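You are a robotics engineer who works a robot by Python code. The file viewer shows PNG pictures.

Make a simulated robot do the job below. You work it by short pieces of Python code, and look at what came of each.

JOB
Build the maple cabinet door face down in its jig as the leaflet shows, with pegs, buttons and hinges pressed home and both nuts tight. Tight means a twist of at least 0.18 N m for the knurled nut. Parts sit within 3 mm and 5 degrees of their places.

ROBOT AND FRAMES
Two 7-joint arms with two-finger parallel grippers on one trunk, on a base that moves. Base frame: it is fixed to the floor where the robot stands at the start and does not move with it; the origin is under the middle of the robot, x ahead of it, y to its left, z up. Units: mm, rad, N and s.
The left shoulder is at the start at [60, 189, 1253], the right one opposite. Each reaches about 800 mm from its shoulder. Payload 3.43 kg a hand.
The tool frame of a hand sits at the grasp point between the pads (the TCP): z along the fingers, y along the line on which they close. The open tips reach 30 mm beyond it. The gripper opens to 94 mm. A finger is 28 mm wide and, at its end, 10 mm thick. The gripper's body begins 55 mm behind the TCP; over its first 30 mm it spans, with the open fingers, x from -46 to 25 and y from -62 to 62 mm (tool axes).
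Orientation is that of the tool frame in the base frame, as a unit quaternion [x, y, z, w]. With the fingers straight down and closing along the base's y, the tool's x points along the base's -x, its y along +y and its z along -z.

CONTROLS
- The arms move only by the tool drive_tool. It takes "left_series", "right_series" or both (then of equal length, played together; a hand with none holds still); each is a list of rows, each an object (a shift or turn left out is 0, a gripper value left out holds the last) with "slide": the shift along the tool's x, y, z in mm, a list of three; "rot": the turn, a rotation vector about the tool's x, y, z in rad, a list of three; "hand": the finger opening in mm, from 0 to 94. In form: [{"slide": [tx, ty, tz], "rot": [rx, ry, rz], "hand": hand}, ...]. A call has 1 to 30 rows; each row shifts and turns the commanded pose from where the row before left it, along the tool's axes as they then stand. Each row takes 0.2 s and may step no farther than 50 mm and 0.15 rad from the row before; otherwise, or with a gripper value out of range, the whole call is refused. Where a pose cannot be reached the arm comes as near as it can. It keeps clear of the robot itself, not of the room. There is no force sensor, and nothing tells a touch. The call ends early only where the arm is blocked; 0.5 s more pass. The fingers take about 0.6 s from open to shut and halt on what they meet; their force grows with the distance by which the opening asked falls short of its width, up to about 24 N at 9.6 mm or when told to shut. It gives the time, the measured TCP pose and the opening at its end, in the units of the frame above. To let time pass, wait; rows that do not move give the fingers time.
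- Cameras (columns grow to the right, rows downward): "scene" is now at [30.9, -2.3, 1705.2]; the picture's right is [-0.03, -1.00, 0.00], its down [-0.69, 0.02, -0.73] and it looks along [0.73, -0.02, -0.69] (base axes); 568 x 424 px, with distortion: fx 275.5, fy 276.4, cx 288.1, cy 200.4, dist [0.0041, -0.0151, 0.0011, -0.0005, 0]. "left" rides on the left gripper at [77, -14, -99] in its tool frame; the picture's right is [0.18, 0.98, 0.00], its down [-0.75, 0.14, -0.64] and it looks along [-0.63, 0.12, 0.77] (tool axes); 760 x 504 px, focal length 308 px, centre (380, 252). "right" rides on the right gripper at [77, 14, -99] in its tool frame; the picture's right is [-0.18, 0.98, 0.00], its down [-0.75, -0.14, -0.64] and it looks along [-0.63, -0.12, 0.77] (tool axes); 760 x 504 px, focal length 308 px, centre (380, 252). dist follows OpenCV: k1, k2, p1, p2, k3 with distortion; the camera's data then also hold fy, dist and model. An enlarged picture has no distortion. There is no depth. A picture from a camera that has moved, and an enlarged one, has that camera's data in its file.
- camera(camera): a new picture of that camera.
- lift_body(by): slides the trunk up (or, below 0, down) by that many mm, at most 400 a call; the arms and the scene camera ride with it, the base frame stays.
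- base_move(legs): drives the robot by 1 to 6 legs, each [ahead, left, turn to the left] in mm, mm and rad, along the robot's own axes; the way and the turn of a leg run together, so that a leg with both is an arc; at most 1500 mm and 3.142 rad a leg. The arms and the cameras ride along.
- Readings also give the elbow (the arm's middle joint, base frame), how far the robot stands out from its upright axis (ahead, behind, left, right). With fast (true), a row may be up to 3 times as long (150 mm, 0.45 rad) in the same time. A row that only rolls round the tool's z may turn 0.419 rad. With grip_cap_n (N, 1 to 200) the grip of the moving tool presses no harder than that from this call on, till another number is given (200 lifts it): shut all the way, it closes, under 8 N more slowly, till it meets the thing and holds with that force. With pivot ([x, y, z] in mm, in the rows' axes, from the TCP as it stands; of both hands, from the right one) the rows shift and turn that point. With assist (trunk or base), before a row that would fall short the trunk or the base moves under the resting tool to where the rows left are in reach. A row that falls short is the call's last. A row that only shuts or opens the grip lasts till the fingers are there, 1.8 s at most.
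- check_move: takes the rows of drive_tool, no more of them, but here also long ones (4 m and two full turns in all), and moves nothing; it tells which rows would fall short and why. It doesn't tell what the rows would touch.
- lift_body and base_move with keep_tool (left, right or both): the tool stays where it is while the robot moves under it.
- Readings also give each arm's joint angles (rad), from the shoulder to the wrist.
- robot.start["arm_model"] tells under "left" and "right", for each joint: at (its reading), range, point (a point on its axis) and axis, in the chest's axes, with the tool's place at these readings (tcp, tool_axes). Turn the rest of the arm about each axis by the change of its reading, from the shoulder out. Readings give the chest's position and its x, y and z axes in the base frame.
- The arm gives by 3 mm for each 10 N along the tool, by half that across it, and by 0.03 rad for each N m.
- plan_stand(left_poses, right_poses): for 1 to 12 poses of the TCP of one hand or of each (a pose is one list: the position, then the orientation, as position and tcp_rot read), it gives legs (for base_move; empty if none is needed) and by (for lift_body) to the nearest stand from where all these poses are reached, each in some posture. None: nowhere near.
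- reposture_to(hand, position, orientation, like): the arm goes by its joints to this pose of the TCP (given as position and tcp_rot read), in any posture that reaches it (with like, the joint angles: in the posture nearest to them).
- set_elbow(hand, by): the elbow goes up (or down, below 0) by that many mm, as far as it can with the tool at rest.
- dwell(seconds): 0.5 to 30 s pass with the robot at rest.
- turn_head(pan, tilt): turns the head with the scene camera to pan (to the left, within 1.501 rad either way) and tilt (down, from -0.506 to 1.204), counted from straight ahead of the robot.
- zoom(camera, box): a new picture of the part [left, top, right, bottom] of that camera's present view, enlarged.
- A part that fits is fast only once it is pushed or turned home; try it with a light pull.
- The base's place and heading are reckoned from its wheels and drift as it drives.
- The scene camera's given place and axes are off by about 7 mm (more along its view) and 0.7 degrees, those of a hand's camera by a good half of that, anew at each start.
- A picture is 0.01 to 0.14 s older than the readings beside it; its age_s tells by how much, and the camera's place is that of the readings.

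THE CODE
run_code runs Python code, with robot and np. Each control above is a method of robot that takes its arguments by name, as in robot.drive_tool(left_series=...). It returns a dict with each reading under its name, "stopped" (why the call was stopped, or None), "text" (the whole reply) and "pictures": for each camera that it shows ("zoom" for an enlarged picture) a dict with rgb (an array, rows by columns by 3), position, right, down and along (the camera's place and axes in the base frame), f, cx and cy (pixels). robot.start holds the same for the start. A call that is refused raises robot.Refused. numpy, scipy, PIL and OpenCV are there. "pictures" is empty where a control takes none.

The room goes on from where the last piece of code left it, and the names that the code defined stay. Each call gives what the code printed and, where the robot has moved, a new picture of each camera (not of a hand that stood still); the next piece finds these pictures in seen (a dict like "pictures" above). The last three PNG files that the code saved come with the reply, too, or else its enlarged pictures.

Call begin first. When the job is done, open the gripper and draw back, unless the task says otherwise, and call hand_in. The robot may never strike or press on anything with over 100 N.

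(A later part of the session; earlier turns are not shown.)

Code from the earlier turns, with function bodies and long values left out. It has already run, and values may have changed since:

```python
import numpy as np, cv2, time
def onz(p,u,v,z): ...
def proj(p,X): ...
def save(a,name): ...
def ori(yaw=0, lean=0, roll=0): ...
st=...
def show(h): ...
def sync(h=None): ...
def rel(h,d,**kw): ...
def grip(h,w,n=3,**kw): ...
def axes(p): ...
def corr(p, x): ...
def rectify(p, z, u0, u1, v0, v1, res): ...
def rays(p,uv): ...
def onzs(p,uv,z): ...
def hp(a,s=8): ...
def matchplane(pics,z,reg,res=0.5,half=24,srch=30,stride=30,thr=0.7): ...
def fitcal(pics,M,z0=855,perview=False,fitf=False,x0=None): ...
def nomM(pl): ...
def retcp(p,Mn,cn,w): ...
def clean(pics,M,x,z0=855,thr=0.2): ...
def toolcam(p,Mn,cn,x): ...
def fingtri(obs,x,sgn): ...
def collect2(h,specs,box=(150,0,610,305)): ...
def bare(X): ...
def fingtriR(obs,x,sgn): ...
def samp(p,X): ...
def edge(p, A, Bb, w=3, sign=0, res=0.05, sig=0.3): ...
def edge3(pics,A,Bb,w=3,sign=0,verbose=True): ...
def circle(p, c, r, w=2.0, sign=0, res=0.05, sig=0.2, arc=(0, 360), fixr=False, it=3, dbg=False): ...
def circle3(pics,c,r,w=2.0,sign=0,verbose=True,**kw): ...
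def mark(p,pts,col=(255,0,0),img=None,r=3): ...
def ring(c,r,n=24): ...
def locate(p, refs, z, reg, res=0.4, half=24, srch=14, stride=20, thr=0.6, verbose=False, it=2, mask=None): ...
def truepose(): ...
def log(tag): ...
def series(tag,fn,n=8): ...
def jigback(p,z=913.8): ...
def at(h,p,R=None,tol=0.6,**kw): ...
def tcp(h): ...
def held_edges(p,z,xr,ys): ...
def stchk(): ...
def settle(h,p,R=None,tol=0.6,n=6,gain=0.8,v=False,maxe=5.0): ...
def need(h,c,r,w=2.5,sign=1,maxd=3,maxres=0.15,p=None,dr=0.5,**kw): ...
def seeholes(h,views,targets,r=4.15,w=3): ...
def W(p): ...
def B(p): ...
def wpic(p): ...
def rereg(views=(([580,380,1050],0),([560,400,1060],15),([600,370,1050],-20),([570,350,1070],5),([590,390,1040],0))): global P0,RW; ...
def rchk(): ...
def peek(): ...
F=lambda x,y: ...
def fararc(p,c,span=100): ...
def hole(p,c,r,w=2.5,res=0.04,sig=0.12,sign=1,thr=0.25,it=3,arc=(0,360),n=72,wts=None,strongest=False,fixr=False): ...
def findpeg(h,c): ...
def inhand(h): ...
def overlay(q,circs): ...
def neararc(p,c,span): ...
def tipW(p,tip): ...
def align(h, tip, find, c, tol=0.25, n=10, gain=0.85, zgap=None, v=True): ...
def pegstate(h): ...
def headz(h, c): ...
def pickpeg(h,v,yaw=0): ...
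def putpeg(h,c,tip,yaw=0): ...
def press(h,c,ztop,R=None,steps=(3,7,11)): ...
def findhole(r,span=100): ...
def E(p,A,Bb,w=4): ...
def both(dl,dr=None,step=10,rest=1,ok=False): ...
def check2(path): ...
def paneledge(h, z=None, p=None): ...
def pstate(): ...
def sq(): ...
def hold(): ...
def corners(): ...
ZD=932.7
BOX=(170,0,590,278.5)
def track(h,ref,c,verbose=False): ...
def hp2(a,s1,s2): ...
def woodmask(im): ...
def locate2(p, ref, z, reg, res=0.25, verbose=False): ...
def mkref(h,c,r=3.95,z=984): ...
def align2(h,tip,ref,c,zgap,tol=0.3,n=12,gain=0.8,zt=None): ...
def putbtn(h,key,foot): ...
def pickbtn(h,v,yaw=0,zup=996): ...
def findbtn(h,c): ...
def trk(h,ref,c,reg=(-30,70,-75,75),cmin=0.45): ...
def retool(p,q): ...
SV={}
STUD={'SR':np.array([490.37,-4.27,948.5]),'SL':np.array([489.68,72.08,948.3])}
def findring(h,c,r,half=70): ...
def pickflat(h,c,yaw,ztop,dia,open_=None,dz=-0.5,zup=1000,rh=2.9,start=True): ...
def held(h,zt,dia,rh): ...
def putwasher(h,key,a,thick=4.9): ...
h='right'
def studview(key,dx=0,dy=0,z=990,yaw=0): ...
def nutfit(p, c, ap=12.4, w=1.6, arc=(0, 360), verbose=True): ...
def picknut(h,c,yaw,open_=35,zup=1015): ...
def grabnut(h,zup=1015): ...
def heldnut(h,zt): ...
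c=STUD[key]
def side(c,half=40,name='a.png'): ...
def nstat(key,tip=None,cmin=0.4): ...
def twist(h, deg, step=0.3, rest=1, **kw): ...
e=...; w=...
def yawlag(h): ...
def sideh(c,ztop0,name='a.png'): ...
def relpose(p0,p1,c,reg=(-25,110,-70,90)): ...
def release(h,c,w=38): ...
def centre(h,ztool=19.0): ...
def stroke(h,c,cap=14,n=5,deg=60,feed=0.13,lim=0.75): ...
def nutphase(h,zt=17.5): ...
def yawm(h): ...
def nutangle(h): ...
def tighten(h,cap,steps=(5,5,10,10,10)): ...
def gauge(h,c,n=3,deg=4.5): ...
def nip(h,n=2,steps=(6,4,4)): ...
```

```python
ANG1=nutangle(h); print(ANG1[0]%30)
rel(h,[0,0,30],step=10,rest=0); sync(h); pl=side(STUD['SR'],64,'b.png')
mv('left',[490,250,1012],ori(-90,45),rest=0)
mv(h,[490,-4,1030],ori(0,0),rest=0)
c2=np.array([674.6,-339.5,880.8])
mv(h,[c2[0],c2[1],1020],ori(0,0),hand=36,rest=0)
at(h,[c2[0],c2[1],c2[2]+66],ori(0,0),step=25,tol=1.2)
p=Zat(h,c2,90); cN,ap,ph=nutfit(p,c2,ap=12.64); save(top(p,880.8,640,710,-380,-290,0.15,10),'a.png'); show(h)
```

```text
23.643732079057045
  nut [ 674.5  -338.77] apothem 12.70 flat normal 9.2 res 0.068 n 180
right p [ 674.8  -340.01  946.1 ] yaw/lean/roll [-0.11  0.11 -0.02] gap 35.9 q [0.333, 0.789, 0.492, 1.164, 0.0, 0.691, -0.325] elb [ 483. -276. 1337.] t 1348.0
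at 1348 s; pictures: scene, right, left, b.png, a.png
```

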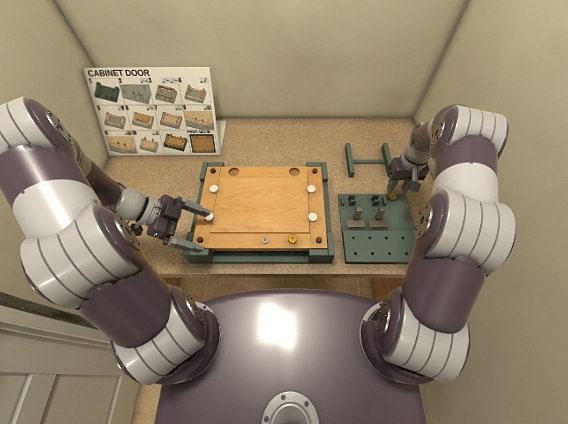

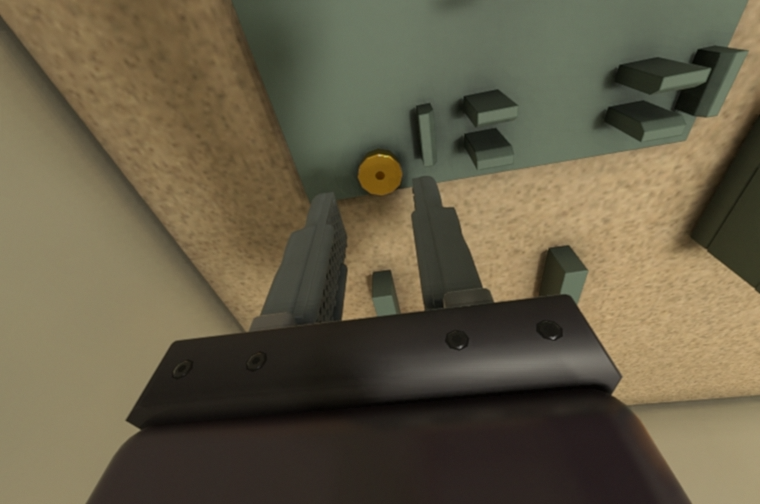

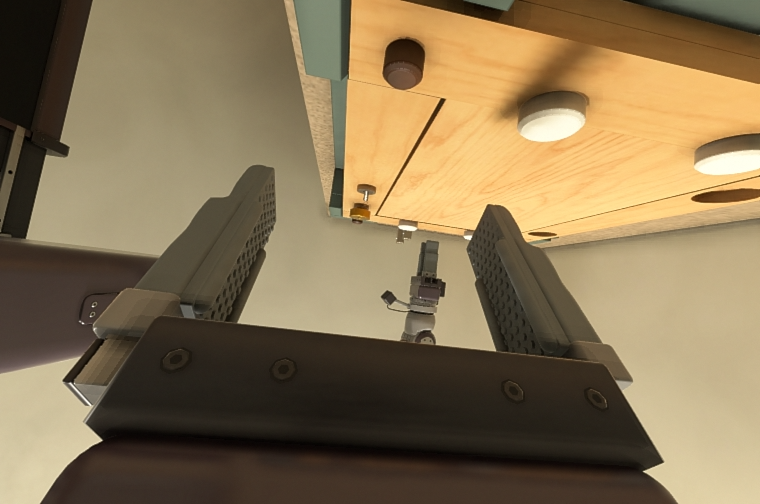

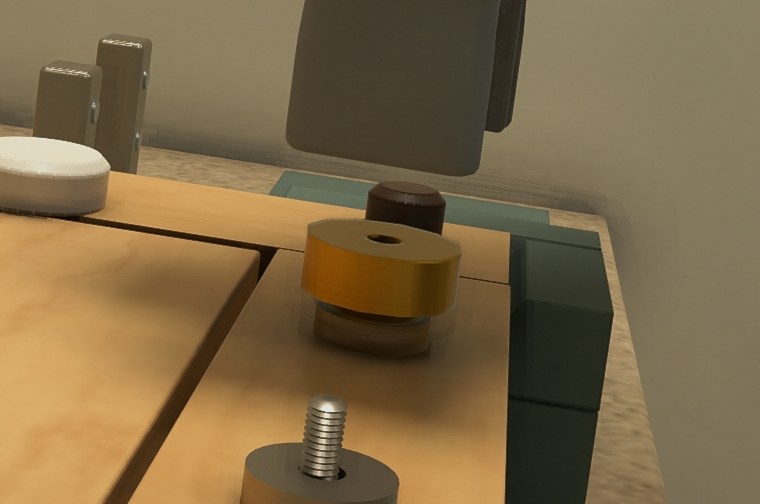

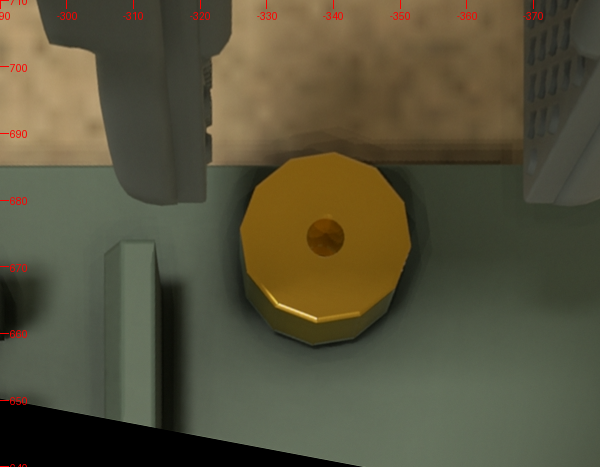

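```python
p=C(h); print(onz(p,382,271,860.5),onz(p,560,247,860.5)); 
mv(h,[cN[0],cN[1],975],ori(99.2,0),rest=2); p1=C(h); save(mark(p1,[onz(p,382,271,860.5),onz(p,560,247,860.5)]),'a.png')
```

```text
[ 768.18 -354.74  860.5 ] [ 768.64 -214.4   860.5 ]
at 1352 s; pictures: scene, right, a.png
```

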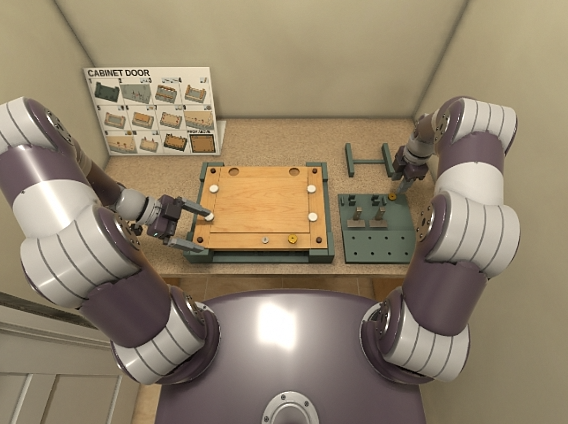

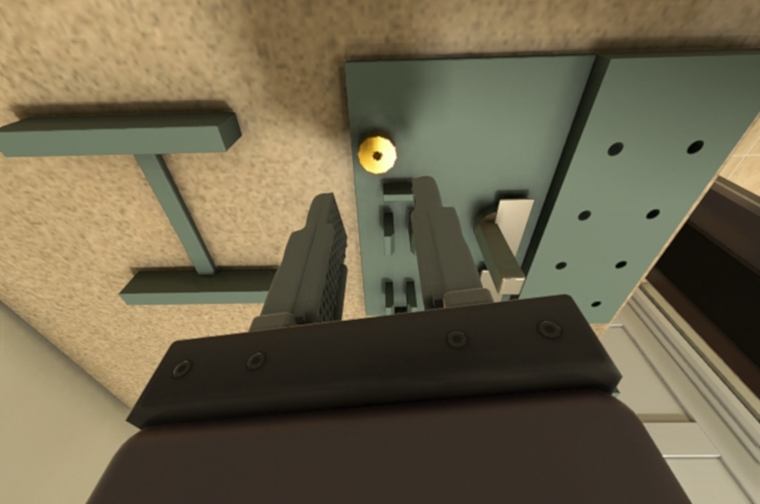

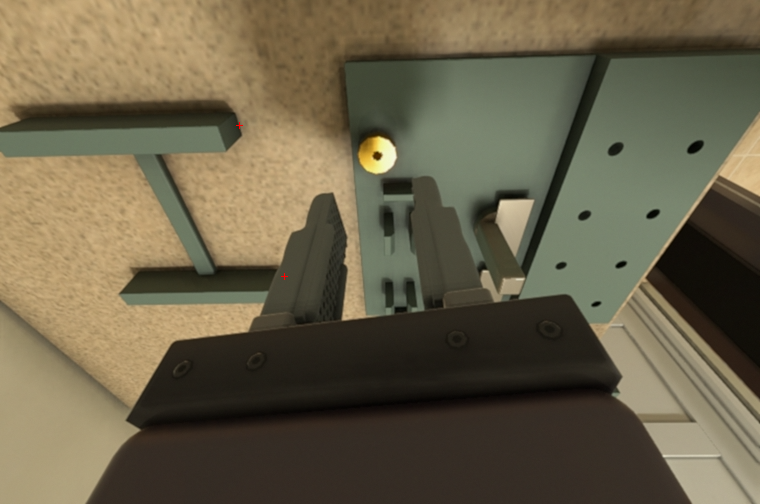

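```python
cN=picknut(h,cN,99.2)
p=Z(h,(290,140,470,259)); save(p['rgb'],'a.png')
q=intool(p); print(hole(q,[0,0,18.4],2.83,w=2.5,sign=0,thr=0.2,strongest=True)); print(nutfit(q,[0,0,18.4],ap=12.64))
```

```text
nut [ 674.75 -339.76] apothem 12.51 flat normal 9.1 res 0.021 n 180
  before grip [ 674.49 -338.43  898.49] off [ 0.26 -1.33]
(array([ 0.41, -0.07, 18.4 ]), 2.809215652193326, 0.002368949348886318)
  nut [0.76 0.  ] apothem 12.53 flat normal 0.1 res 0.025 n 180
(array([ 0.76,  0.  , 18.4 ]), np.float64(12.530066847466038), np.float64(0.09354641880800862))
at 1357 s; pictures: scene, right, a.png
```

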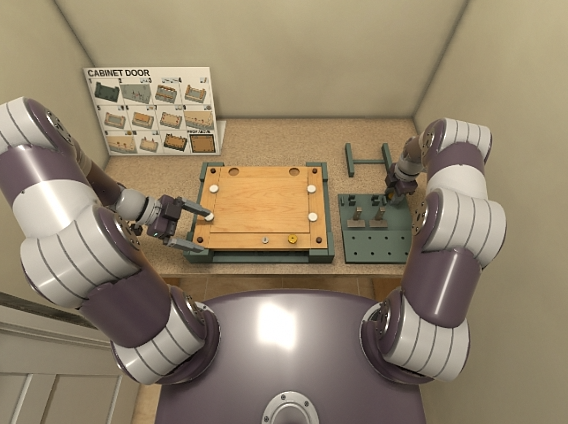

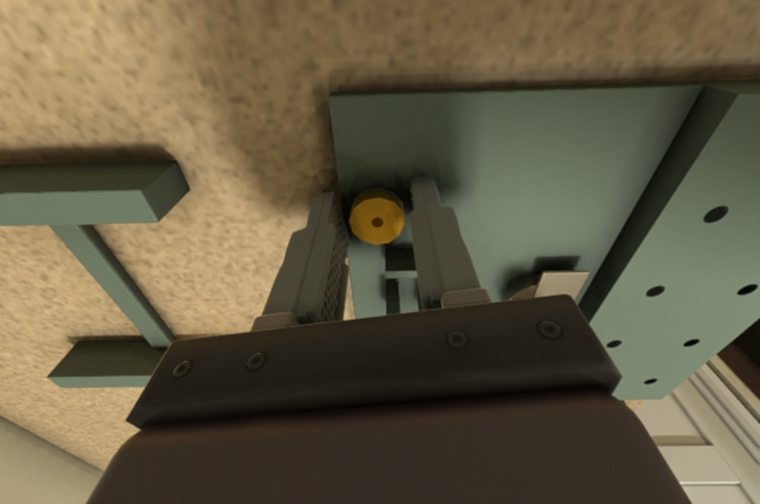

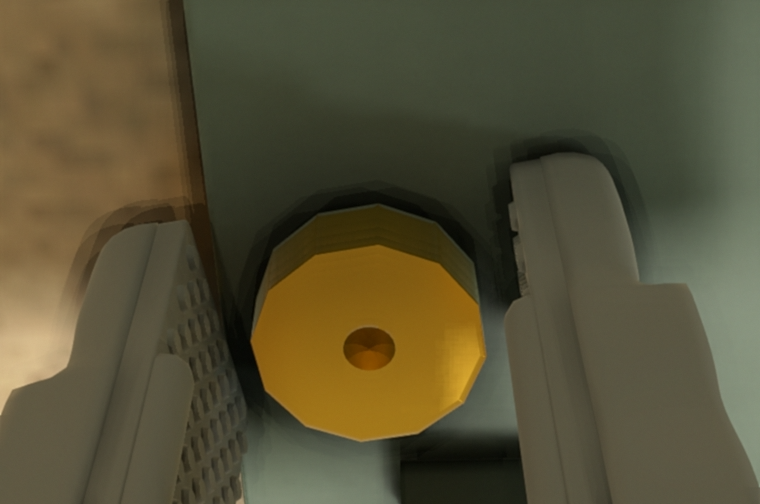

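```python
a=grabnut(h)
mv(h,[560,-120,1030],ori(0,0),rest=0)
c=STUD['SL']
mv(h,[c[0]+14,c[1],1022],ori(0,0),rest=3)
qq=intool(Z(h,(316,176,436,255.6))); save(qq['rgb'],'a.png')
for z in (17.5,18.5,19.5): print(z,hole(qq,[0,0,z],2.83,w=2.5,sign=0,thr=0.2,strongest=True))
q=trk(h,SV['SL'][0],c); pz=retool(Zat(h,c,32),q); print(q['cc'])
cc=c-[0,0,2.5]; d=cc-pz['position']; d/=np.linalg.norm(d); e1=np.cross(d,[0,0,1]); e1/=np.linalg.norm(e1); e2=np.cross(d,e1)
an=np.linspace(0,2*np.pi,36,endpoint=False); P=cc+2.5*(np.cos(an)[:,None]*e1+np.sin(an)[:,None]*e2)
im=pz['rgb'].copy()
for uv in proj(pz,P): cv2.circle(im,(int(round(uv[0])),int(round(uv[1]))),1,(255,0,0),-1)
save(im,'b.png')
```

```text
grip at [ 674.63 -338.51  898.18] gap 24.1
  in hand: hole (array([ 1.4 ,  0.01, 17.38]), 2.970679596308447, 0.04198140123191996)
17.5 (array([ 1.07, -0.06, 17.5 ]), 2.8019262851655444, 0.0030938397824020747)
18.5 (array([ 0.4 , -0.19, 18.5 ]), 2.8263907615529495, 0.00283785251206492)
19.5 (array([-0.26, -0.33, 19.5 ]), 2.8494443862933574, 0.005973765421114052)
0.7947524071981438
at 1365 s; pictures: scene, right, a.png, b.png
```

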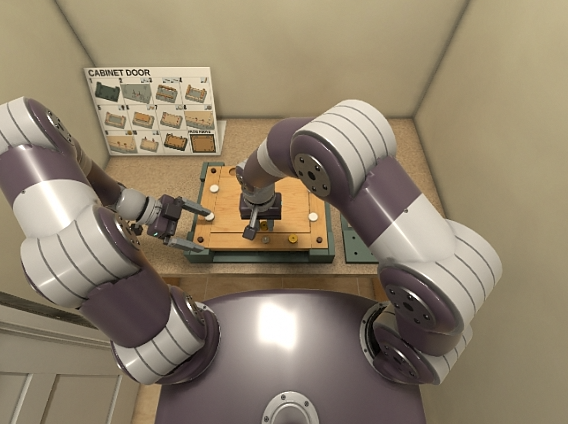

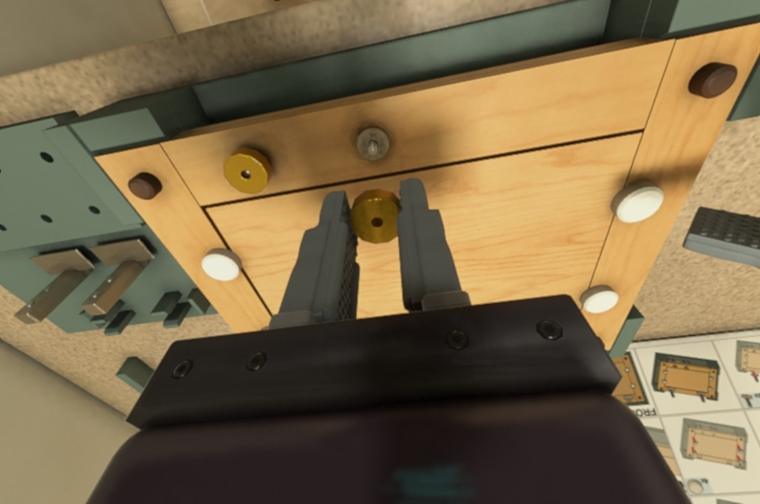

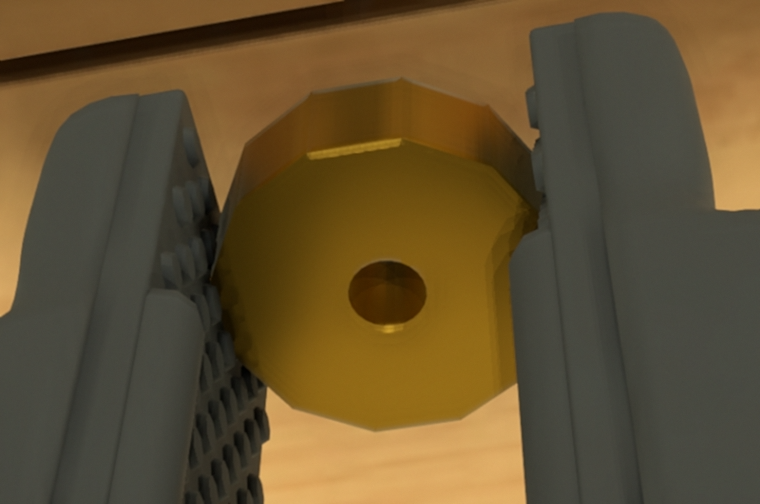

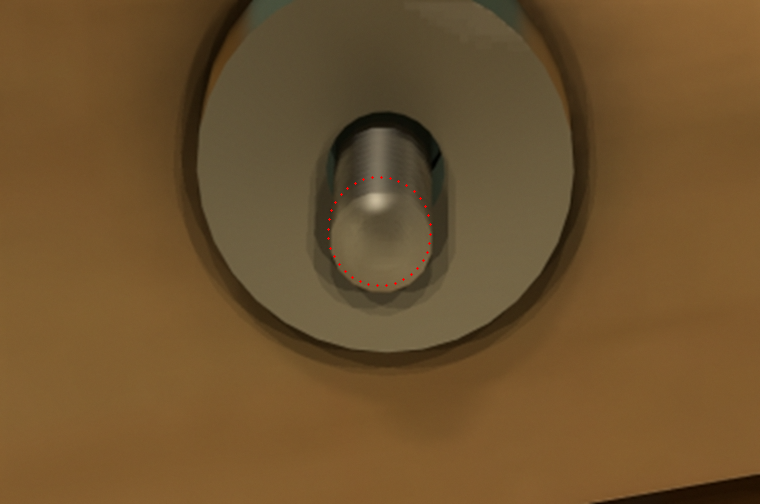

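```python
STUD['SL']=np.array([490.2,72.25,948.5]); c=STUD['SL']; ref=SV['SL'][0]; R=ori(0,0); tipN=np.array([0.35,-0.2,30.6]); T=c-R@tipN
mv(h,[T[0],T[1],1005],R,rest=0); at(h,T+[0,0,6],R,step=10,tol=1.5)
e=align2(h,tipN,ref,c,1.2)
rel(h,[0.7*e[0],0.7*e[1],-2.0],step=3,rest=1); q,w=nstat('SL')
for k in range(10):
    e=(c-w)[:2]; lag=q['tcp'][0][2]-st.cmd[h][0][2]
    if lag>1.2 and w[2]-937.6<4: break
    dz=-1.6 if lag<1.0 else 0
    rel(h,[0.7*e[0],0.7*e[1],dz],step=3,rest=1); q,w=nstat('SL')
pl=side(c,64); qq=intool(Z(h,(316,176,436,255.6))); print(hole(qq,[0,0,18.6],2.83,w=2.5,sign=0,thr=0.2,strongest=True)); save(qq['rgb'],'b.png')
```

```text
Traceback (most recent call last):
  File "code174", line 3, in <module>
    e=align2(h,tipN,ref,c,1.2)
  File "code128", line 9, in align2
    q=trk(h,ref,c); e=c-tipW(q,tip); ez=e[2]+zgap
  File "code133", line 6, in trk
    if q['cc']<cmin: save(q['rgb'],'fail.png'); raise Stop('tracking lost %.2f'%q['cc'])
                                                ^^^^^^^^^^^^^^^^^^^^^^^^^^^^^^^^^^^^^^^^
Stop: tracking lost 0.43
at 1370 s; pictures: scene, right, fail.png
```

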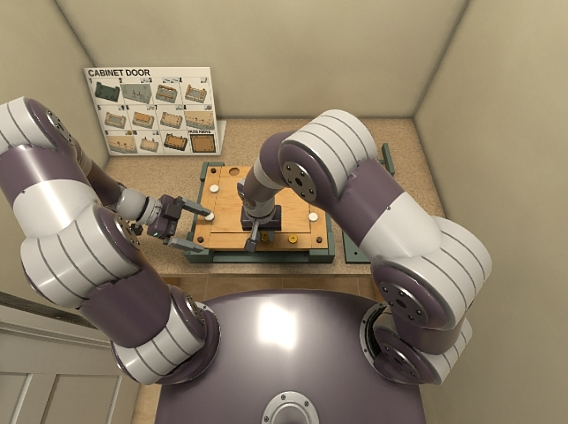

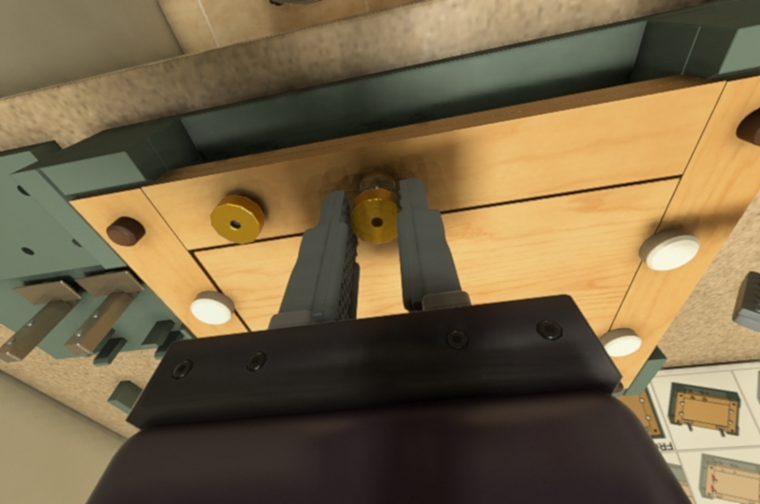

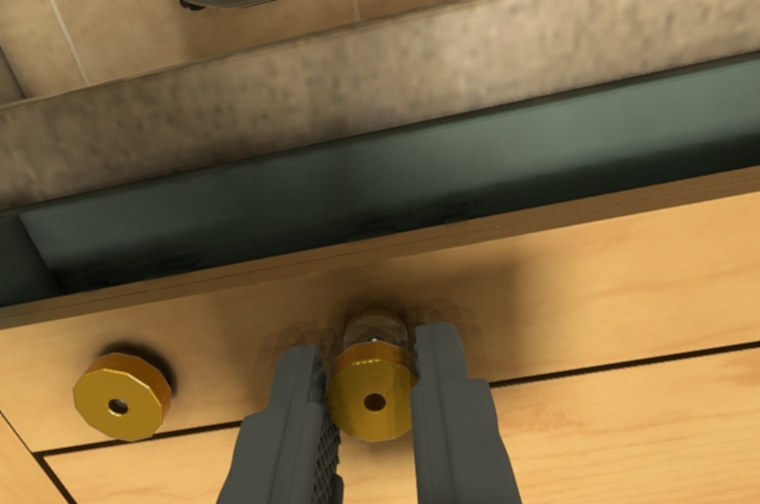

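```python
if 'woodmask0' not in globals(): woodmask0=woodmask
def woodmask(im):
    m=woodmask0(im); f=im.astype(float); brass=((f[...,2]<0.22*f[...,0])&(f[...,0]>50)&(f[...,1]>0.55*f[...,0])).astype(np.uint8)
    brass=cv2.morphologyEx(brass,cv2.MORPH_OPEN,np.ones((7,7),np.uint8)); brass=cv2.dilate(brass,np.ones((45,45),np.uint8))
    return m&(brass==0)
p=Z(h,BOX); im,uv=rectify(p,ZD,c[0]-30,c[0]+70,c[1]-75,c[1]+75,0.25); m=woodmask(im)
q=trk(h,ref,c,cmin=0); print(q['cc'],c-tipW(q,tipN),q['tcp'][0]-p['tcp'][0])
ri,_=rectify(ref,ZD,c[0]-30,c[0]+70,c[1]-75,c[1]+75,0.25); im2,_=rectify(q,ZD,c[0]-30,c[0]+70,c[1]-75,c[1]+75,0.25)
save(np.concatenate([(im2*(0.4+0.6*m[...,None])).astype(np.uint8),ri.astype(np.uint8)],1),'a.png')
```

```text
0.9428517050713173 [-0.62  0.   -5.77] [ 1.61 -0.12 -0.67]
at 1370 s; pictures: a.png
```

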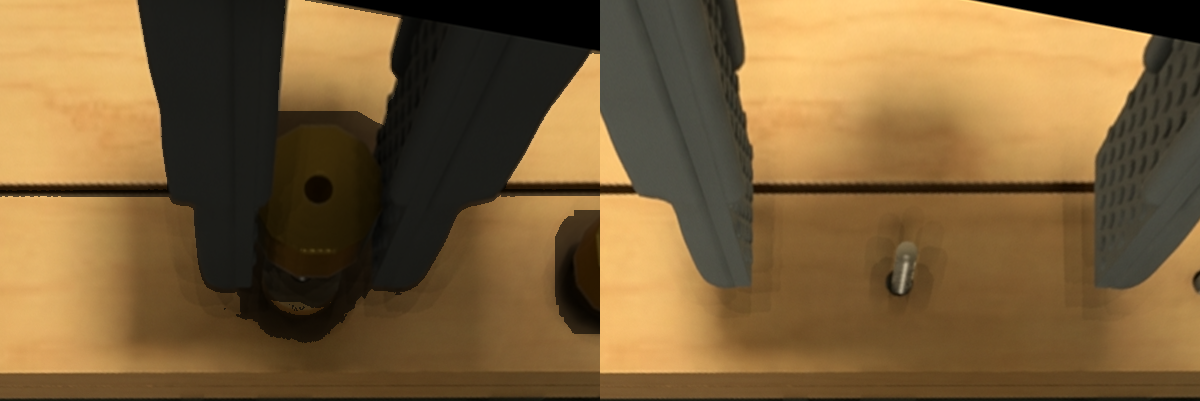

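```python
e=align2(h,tipN,ref,c,1.2)
rel(h,[0.7*e[0],0.7*e[1],-2.0],step=3,rest=1); q,w=nstat('SL')
for k in range(10):
    e=(c-w)[:2]; lag=q['tcp'][0][2]-st.cmd[h][0][2]
    if lag>1.2 and w[2]-937.6<4: break
    dz=-1.6 if lag<1.0 else 0
    rel(h,[0.7*e[0],0.7*e[1],dz],step=3,rest=1); q,w=nstat('SL')
pl=side(c,64); qq=intool(Z(h,(316,176,436,255.6))); print(hole(qq,[0,0,18.6],2.83,w=2.5,sign=0,thr=0.2,strongest=True)); save(qq['rgb'],'b.png')
```

```text
off [-0.64 -0.04] tip above by 5.7 cc 0.94
  off [-0.51  0.34] tip above by 2.2 cc 0.94
  off [-0.51 -0.91] tip above by 1.3 cc 0.93
  off [ 0.58 -0.63] tip above by 1.4 cc 0.93
  off [-0.38  0.3 ] tip above by 1.4 cc 0.94
  off [-0.42  0.25] tip above by 1.4 cc 0.94
  off [-0.43  0.23] tip above by 1.5 cc 0.93
  off [-0.43  0.29] tip above by 1.4 cc 0.94
  off [0.55 0.25] tip above by 1.4 cc 0.93
  off [ 0.68 -0.44] tip above by 1.7 cc 0.92
  off [-0.32  0.43] tip above by 0.6 cc 0.93
  off [-0.36 -0.91] tip above by 0.7 cc 0.93
  off [ 0.32 -0.28] tip above by 1.3 cc 0.93
  hub above washer 10.28 (below tip 0.62) lag 0.10 off [ 0.03 -0.56] rot [ 0.03 -0.02  0.35] cc 0.93
  hub above washer 8.86 (below tip 2.04) lag 0.28 off [0.01 0.32] rot [-0.05 -0.06  0.35] cc 0.92
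  hub above washer 6.68 (below tip 4.22) lag -0.31 off [0.12 0.14] rot [-0.04 -0.09  0.36] cc 0.91
  hub above washer 5.28 (below tip 5.62) lag -0.11 off [0.17 0.52] rot [ 0.07 -0.04  0.42] cc 0.90
  hub above washer 4.34 (below tip 6.56) lag 0.56 off [ 0.35 -0.2 ] rot [ 0.04 -0.07  0.38] cc 0.90
  hub above washer 2.92 (below tip 7.98) lag 0.74 off [0.51 0.11] rot [ 0.01 -0.16  0.37] cc 0.89
  hub above washer 2.96 (below tip 7.94) lag 2.38 off [0.47 0.01] rot [ 0.01 -0.24  0.39] cc 0.88
(array([ 0.35, -0.15, 18.6 ]), 2.824390297154079, 0.007031212772460549)
at 1380 s; pictures: scene, right, a.png, b.png
```

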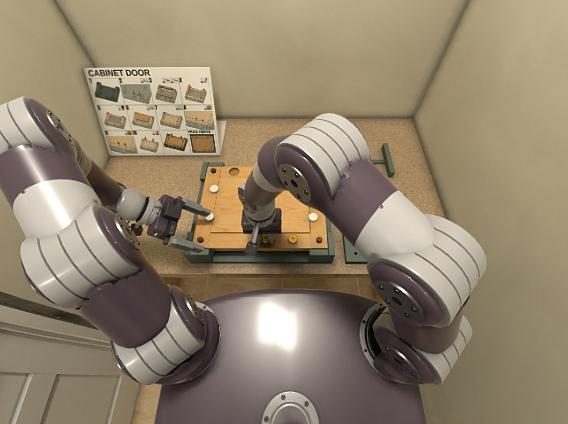

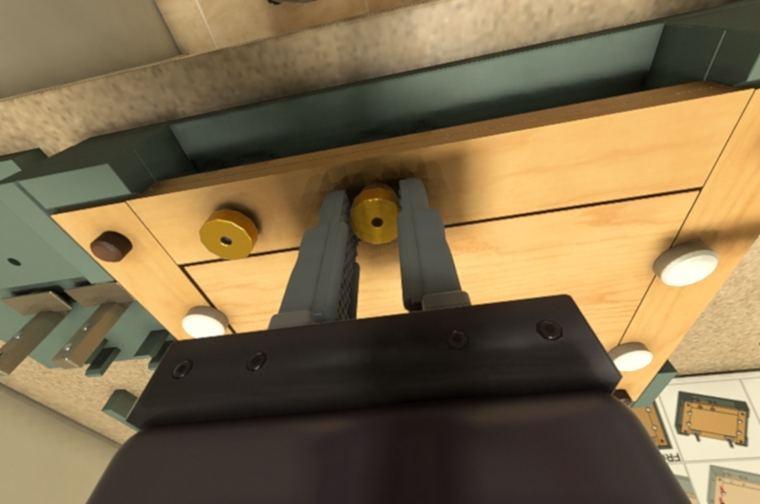

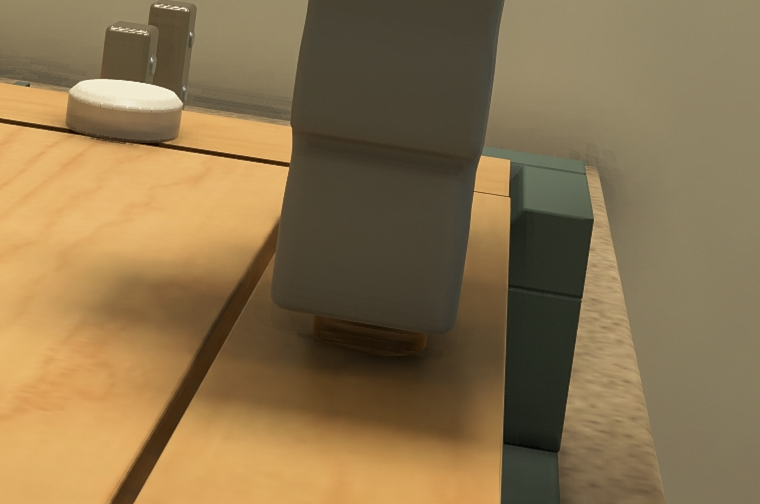

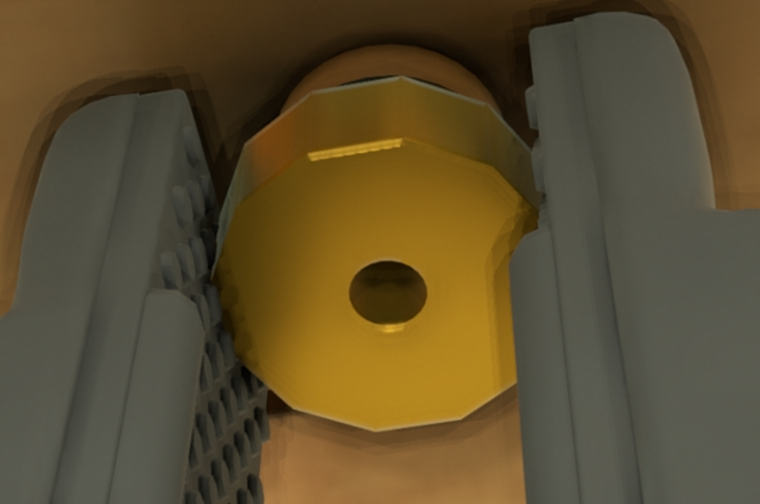

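```python
rel(h,[0,0,0.4],step=3,rest=0)
twist(h,120,step=0.15); show(h)
rel(h,[0,0,1.0],step=3,rest=0); grip(h,38,n=1); twist(h,-300,step=0.4,rest=1); cn,ap,ph=centre(h,18.0); print(tcp(h),st.cmd[h][0])
grip(h,0,n=1,grip_cap_n=14); rel(h,[0,0,-1.5],step=3,rest=0)
for k in range(2):
    twist(h,150,step=0.2,rest=1); print(k,'lag %.2f gap %.1f'%(yawlag(h),st.last['right_finger_gap']),'phase %.1f'%nutphase(h)[0],tcp(h)-st.cmd[h][0])
pl=side(c,64,'a.png'); show(h)
```

```text
right p [490.07  71.72 971.5 ] yaw/lean/roll [-120.06   -0.      0.  ] gap 24.1 q [-0.766, 0.405, 0.67, 1.607, -0.002, 0.456, 2.871] elb [ 382.  -33. 1404.] t 1383.7
  nut [ 2.08 -1.41] apothem 12.44 flat normal 0.9 res 0.071 n 163
[488.27  70.26 972.4 ] [489.57  72.32 970.18]
0 lag 0.30 gap 24.6 phase 0.3 [0.97 0.15 3.05]
1 lag -0.08 gap 24.6 phase -0.1 [-0.3  -0.94  2.95]
right p [488.82  70.7  971.3 ] yaw/lean/roll [-120.15    0.22    0.26] gap 24.6 q [-0.764, 0.419, 0.651, 1.62, -0.007, 0.452, 2.871] elb [ 380.  -34. 1408.] t 1396.3
at 1396 s; pictures: scene, right, a.png
```

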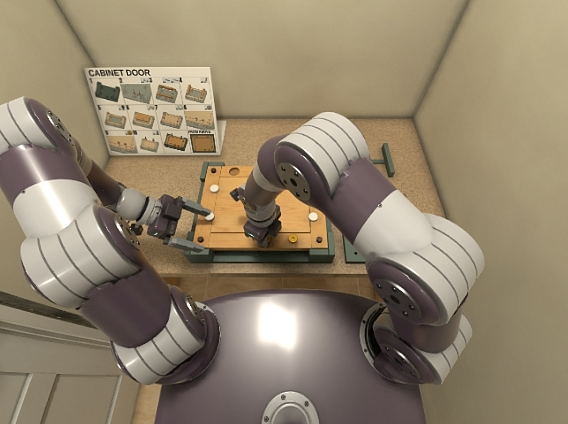

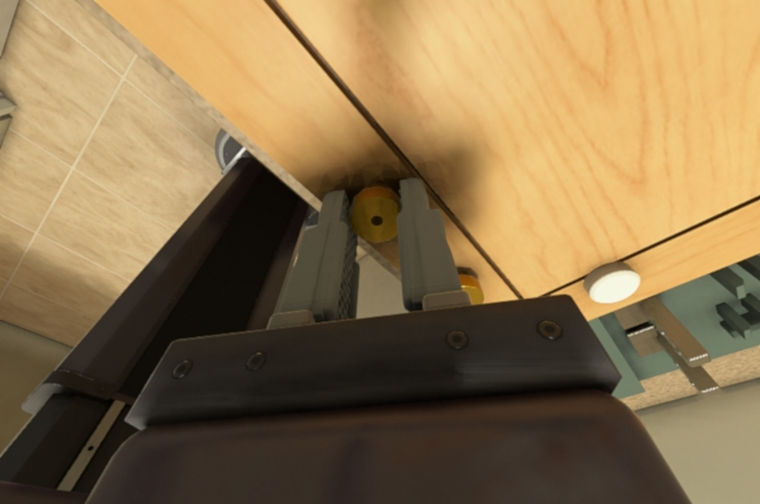

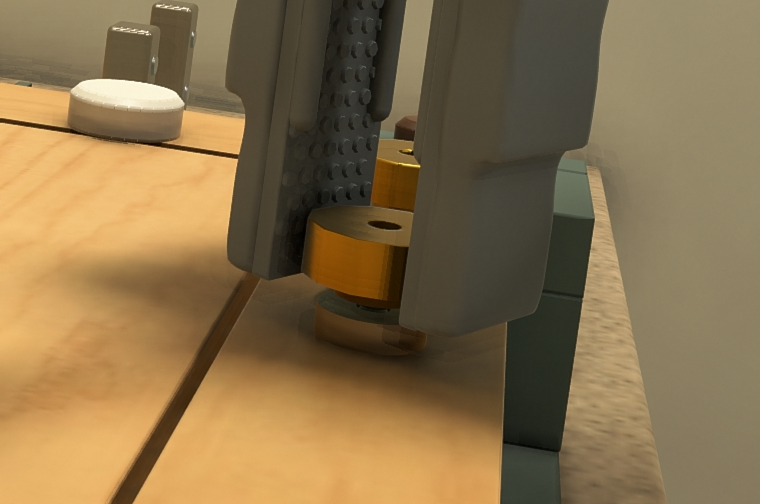

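```python
def run(h,dz,name):
    grip(h,38,n=1); y=yawm(h); twist(h,-(180-(y if y<179 else y-360)),step=0.4,rest=0); rel(h,[0,0,dz],rest=1)
    a=hole(intool(Z(h,(306,166,446,258.8))),[0,0,17.5],2.83,w=2.5,sign=0,thr=0.15,strongest=True); ph=nutphase(h)[0]; print('open: hole',a,'phase %.1f'%ph,tcp(h))
    if abs(ph)>1: twist(h,ph,rest=0)
    grip(h,0,n=1,grip_cap_n=14)
    for k in range(4):
        twist(h,73,step=0.2,rest=1); ph=nutphase(h)[0]; print(' ',k,'lag %.2f gap %.1f'%(yawlag(h),st.last['right_finger_gap']),'phase %.1f'%ph,tcp(h)-st.cmd[h][0])
        if abs(ph)>2.5: side(c,64,name); return True
    side(c,64,name); return False
t=run(h,-0.7,'a.png')
if not t: t=run(h,-0.7,'b.png')
print(t)
```

```text
open: hole (array([-0.07, -1.01, 17.5 ]), 2.8532303863679296, 0.04120492375265705) phase -0.5 [489.4   71.13 970.06]
  0 lag 0.25 gap 24.5 phase 0.1 [-1.26 -1.07  1.98]
  1 lag 0.06 gap 24.5 phase 0.2 [-1.01 -0.3   1.78]
  2 lag -0.17 gap 24.5 phase -0.2 [-0.75 -0.12  1.83]
  3 lag -0.11 gap 24.5 phase -0.2 [-0.49 -1.56  1.77]
open: hole (array([-0.47, -1.42, 17.5 ]), 2.867329480855344, 0.03601842869339178) phase -7.4 [489.46  70.56 969.17]
  0 lag 0.06 gap 24.9 phase 0.3 [-0.36 -0.29  1.67]
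  1 lag -0.24 gap 24.9 phase 0.1 [-0.04 -0.36  2.02]
  2 lag 0.26 gap 24.9 phase 0.2 [-0.7  -0.42  1.31]
  3 lag 0.11 gap 24.9 phase 0.0 [-0.09 -1.38  1.17]
False
at 1423 s; pictures: scene, right, a.png, b.png
```

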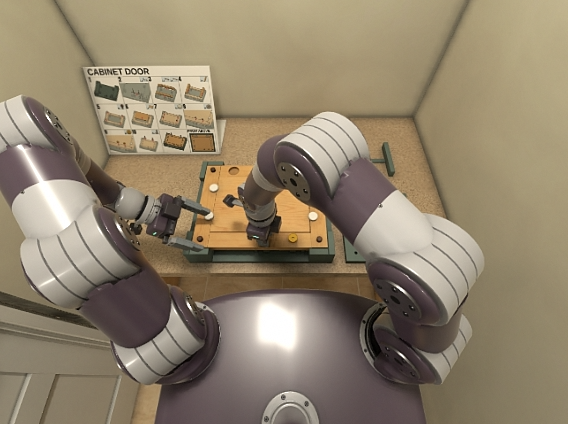

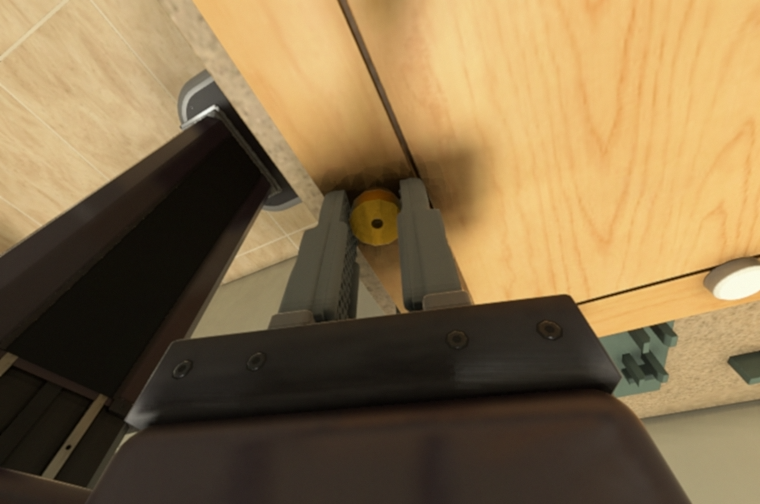

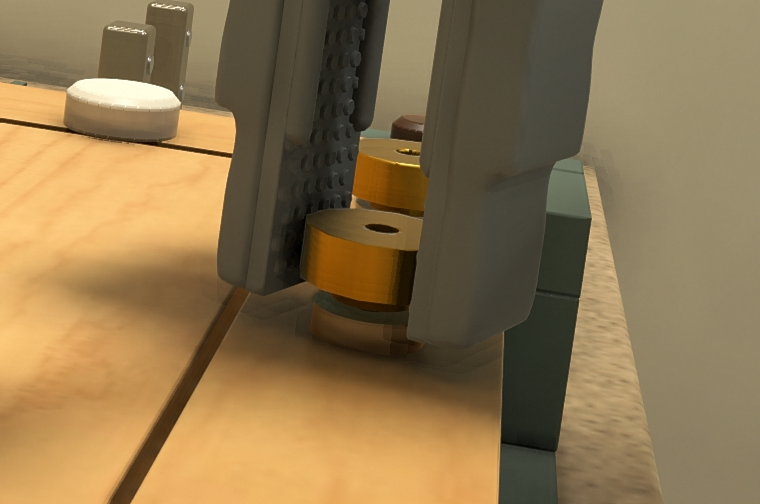

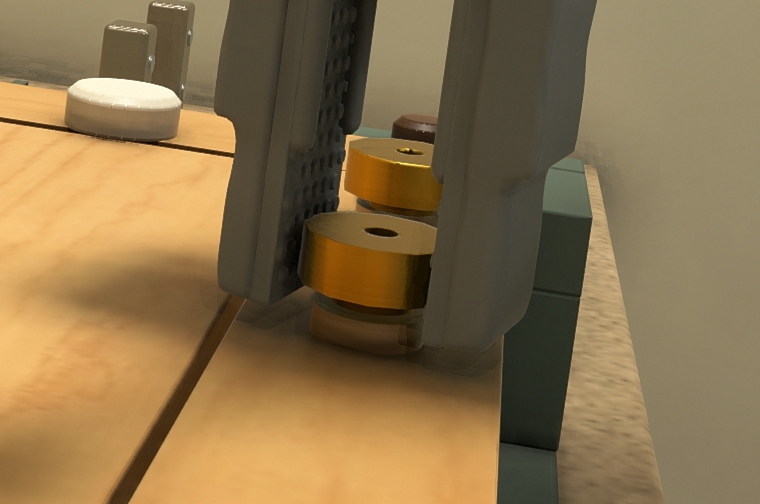

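```python
grip(h,38,n=1); rel(h,[0,0.7,0],rest=0)
t=run(h,-0.4,'a.png')
if not t: t=run(h,0.0,'b.png')
print(t); show(h)
```

```text
open: hole (array([ 1.05, -0.6 , 17.5 ]), 3.0341851995208136, 0.14934751114049938) phase -14.8 [488.75  71.71 968.53]
  0 lag 0.05 gap 24.8 phase -0.0 [-1.1  -0.68  2.11]
  1 lag -0.22 gap 24.8 phase -0.3 [ 0.58 -0.15  2.03]
  2 lag -0.20 gap 24.8 phase -0.4 [ 0.62 -1.77  1.7 ]
  3 lag -0.01 gap 24.8 phase -0.4 [-0.77 -1.99  1.16]
open: hole (array([ 0.78,  0.31, 17.5 ]), 3.018399544957831, 0.11749433983079571) phase 7.4 [488.57  72.97 969.38]
  0 lag 0.05 gap 25.0 phase -0.3 [-0.52 -0.83  1.01]
  1 lag -0.03 gap 25.0 phase -1.8 [-0.06 -0.93  1.23]
  2 lag 0.08 gap 24.6 phase -3.4 [ 0.16 -1.48  1.83]
True
right p [490.22  72.41 968.4 ] yaw/lean/roll [-46.27  -0.09  -0.14] gap 24.6 q [-0.763, 0.426, 0.625, 1.639, 0.003, 0.452, 1.574] elb [ 381.  -35. 1402.] t 1449.9
at 1450 s; pictures: scene, right, a.png, b.png
```

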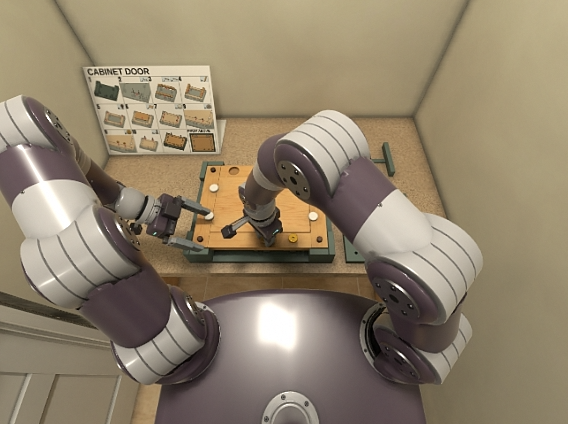

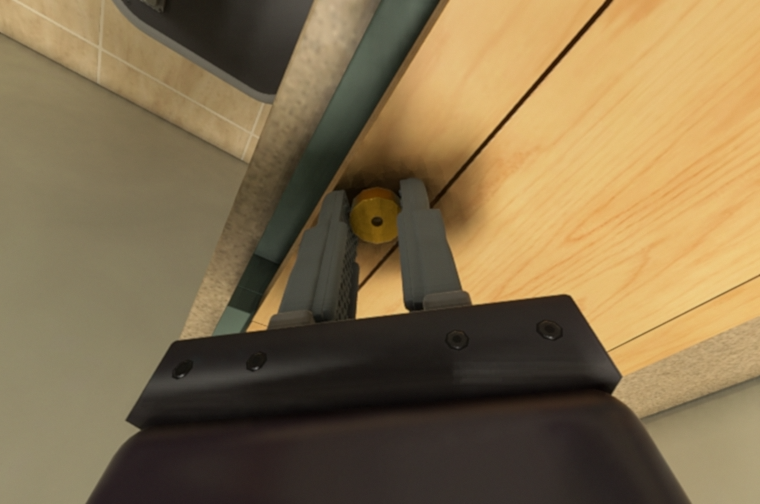

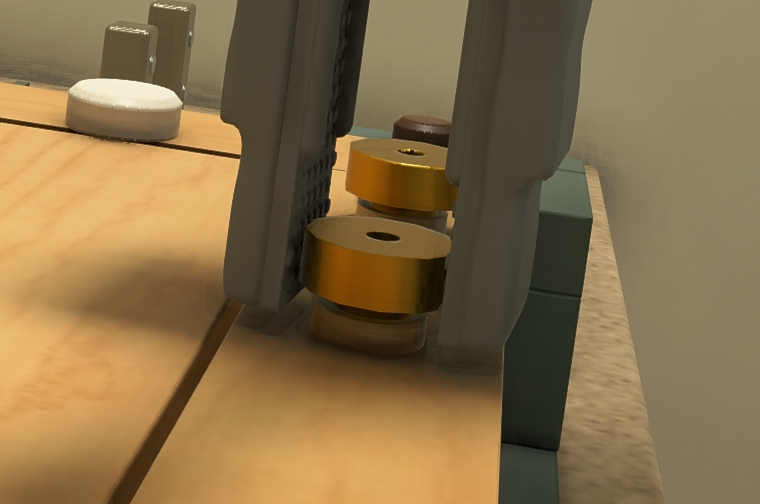

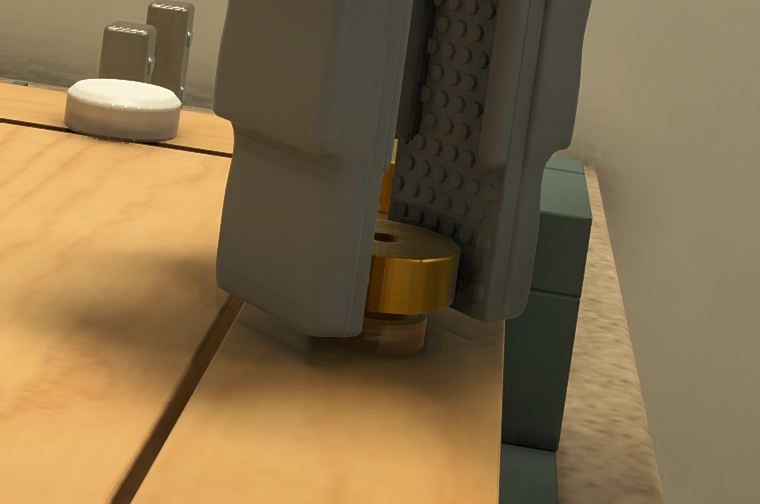

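```python
grip(h,38,n=1); rel(h,[0,0,-0.8],rest=0)
tighten(h,200,steps=(5,10,10,10,5,5,5,5,5)); pl=side(c,64,'a.png'); show(h)
```

```text
cap 200 start angle 13.1 phase 0.5
  +5: nut turned 3.9 (total 3.9) phase -0.2 lag 0.61 gap 24.1
  +10: nut turned 10.0 (total 13.9) phase -0.5 lag 0.34 gap 24.1
  +10: nut turned 9.7 (total 23.7) phase -0.4 lag 0.62 gap 24.1
  +10: nut turned 9.2 (total 32.9) phase -1.5 lag 0.34 gap 24.1
  +5: nut turned 4.1 (total 36.9) phase -2.2 lag 0.63 gap 24.1
  +5: nut turned 4.6 (total 41.5) phase -2.5 lag 0.71 gap 24.6
  +5: nut turned 4.9 (total 46.4) phase -2.6 lag 0.71 gap 24.6
  +5: nut turned 4.8 (total 51.2) phase -2.8 lag 0.70 gap 24.6
  +5: nut turned 5.3 (total 56.5) phase -2.7 lag 0.48 gap 24.6
right p [489.05  72.43 968.  ] yaw/lean/roll [-42.43  -0.13   0.09] gap 24.6 q [-0.766, 0.426, 0.627, 1.642, 0.003, 0.443, 1.51] elb [ 382.  -32. 1402.] t 1458.6
at 1459 s; pictures: scene, right, a.png
```

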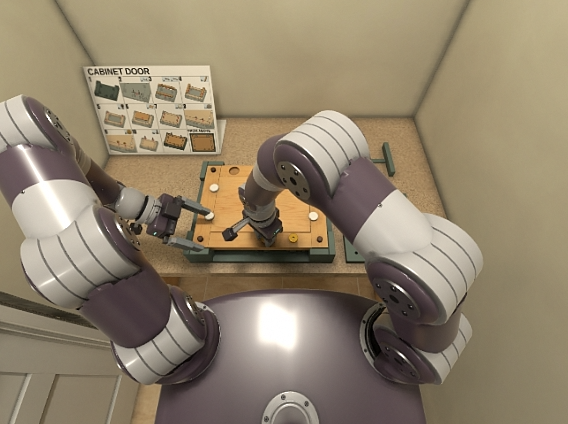

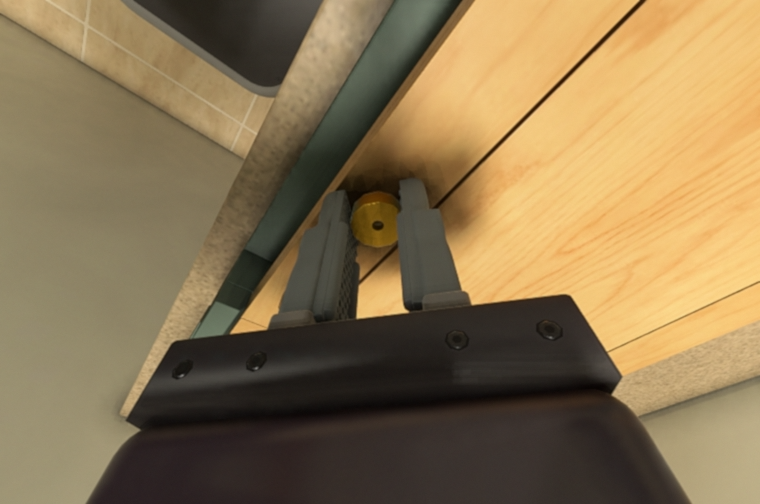

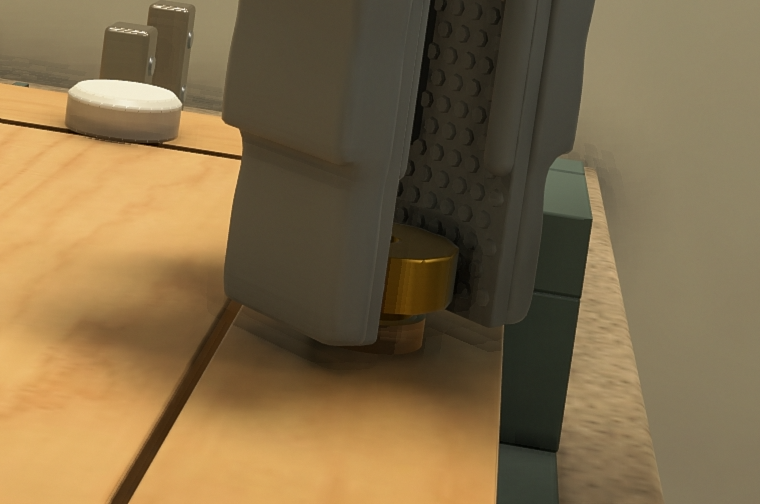

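```python
last,_=nutangle(h)
for k in range(5):
    twist(h,4,rest=1); a,ph=nutangle(h); d=(a-last+15)%30-15; last=a
    print('nut %.1f phase %.1f lag %.2f gap %.1f'%(d,ph,yawlag(h),st.last['right_finger_gap']))
    if abs(ph)>5.5: break
release(h,c,36); print(nutangle(h)[0]%30); pl=side(c,64,'a.png')
```

```text
nut 3.7 phase -2.9 lag 0.60 gap 24.6
nut 3.8 phase -3.2 lag 0.48 gap 24.6
nut 3.4 phase -3.4 lag 0.81 gap 24.6
nut 3.8 phase -3.6 lag 0.83 gap 24.6
nut 3.9 phase -3.8 lag 0.86 gap 24.6
  spring-back: shift [-0.98 -1.14  0.19] rot [ 0.02  0.08 -0.9 ] cc 1.00 => 0.52 N m
28.55997472978067
at 1462 s; pictures: scene, right, a.png
```

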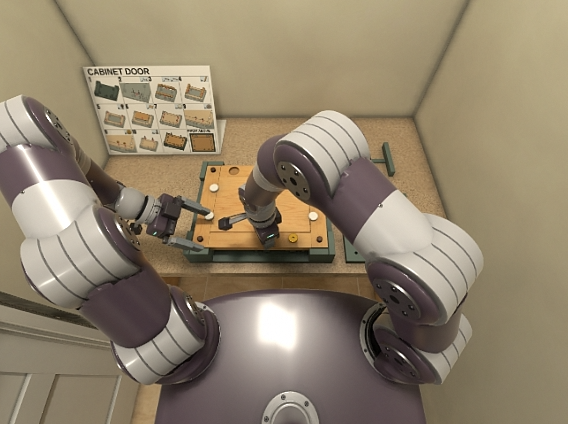

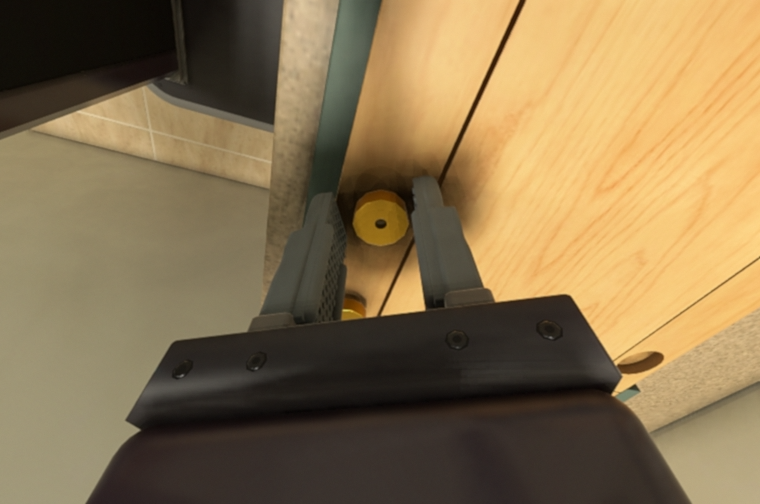

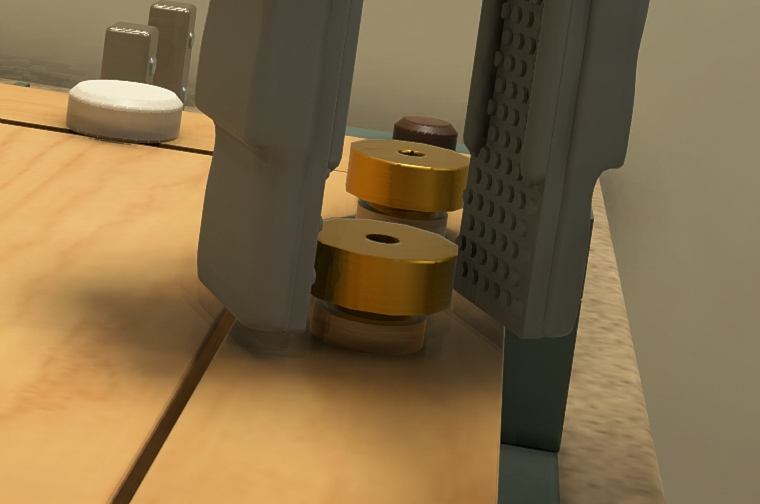

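```python
ANG2=nutangle(h)[0]%30
rel(h,[0,0,32],step=10,rest=0); sync(h)
c=STUD['SR']
mv(h,[489.6,-4.4,1000],ori(36.4,0),rest=0); at(h,[489.6,-4.4,988],ori(36.4,0),tol=0.8)
p=Zat(h,[489.6,-4.4,949.6],70); cn,ap,ph=nutfit(p,[489.8,-4.4,949.6],ap=12.62,w=2.2); t=p['tcp'][0]
rel(h,[cn[0]-t[0],cn[1]-t[1],967.2-t[2]],step=6,rest=1); show(h); centre(h,17.5); print(nutangle(h)[0]%30, ANG1[0]%30)
save(st.qq['rgb'],'a.png')
```

```text
nut [489.41  -4.65] apothem 12.66 flat normal 6.7 res 0.037 n 180
right p [489.08  -4.58 964.2 ] yaw/lean/roll [36.51  0.16  0.05] gap 36.4 q [-0.593, 0.307, 0.703, 1.803, -0.002, 0.321, -0.037] elb [ 389.  -71. 1417.] t 1472.8
  nut [-1.35 -0.49] apothem 12.76 flat normal -0.4 res 0.035 n 176
23.15917070161815 23.643732079057045
at 1473 s; pictures: scene, right, a.png
```

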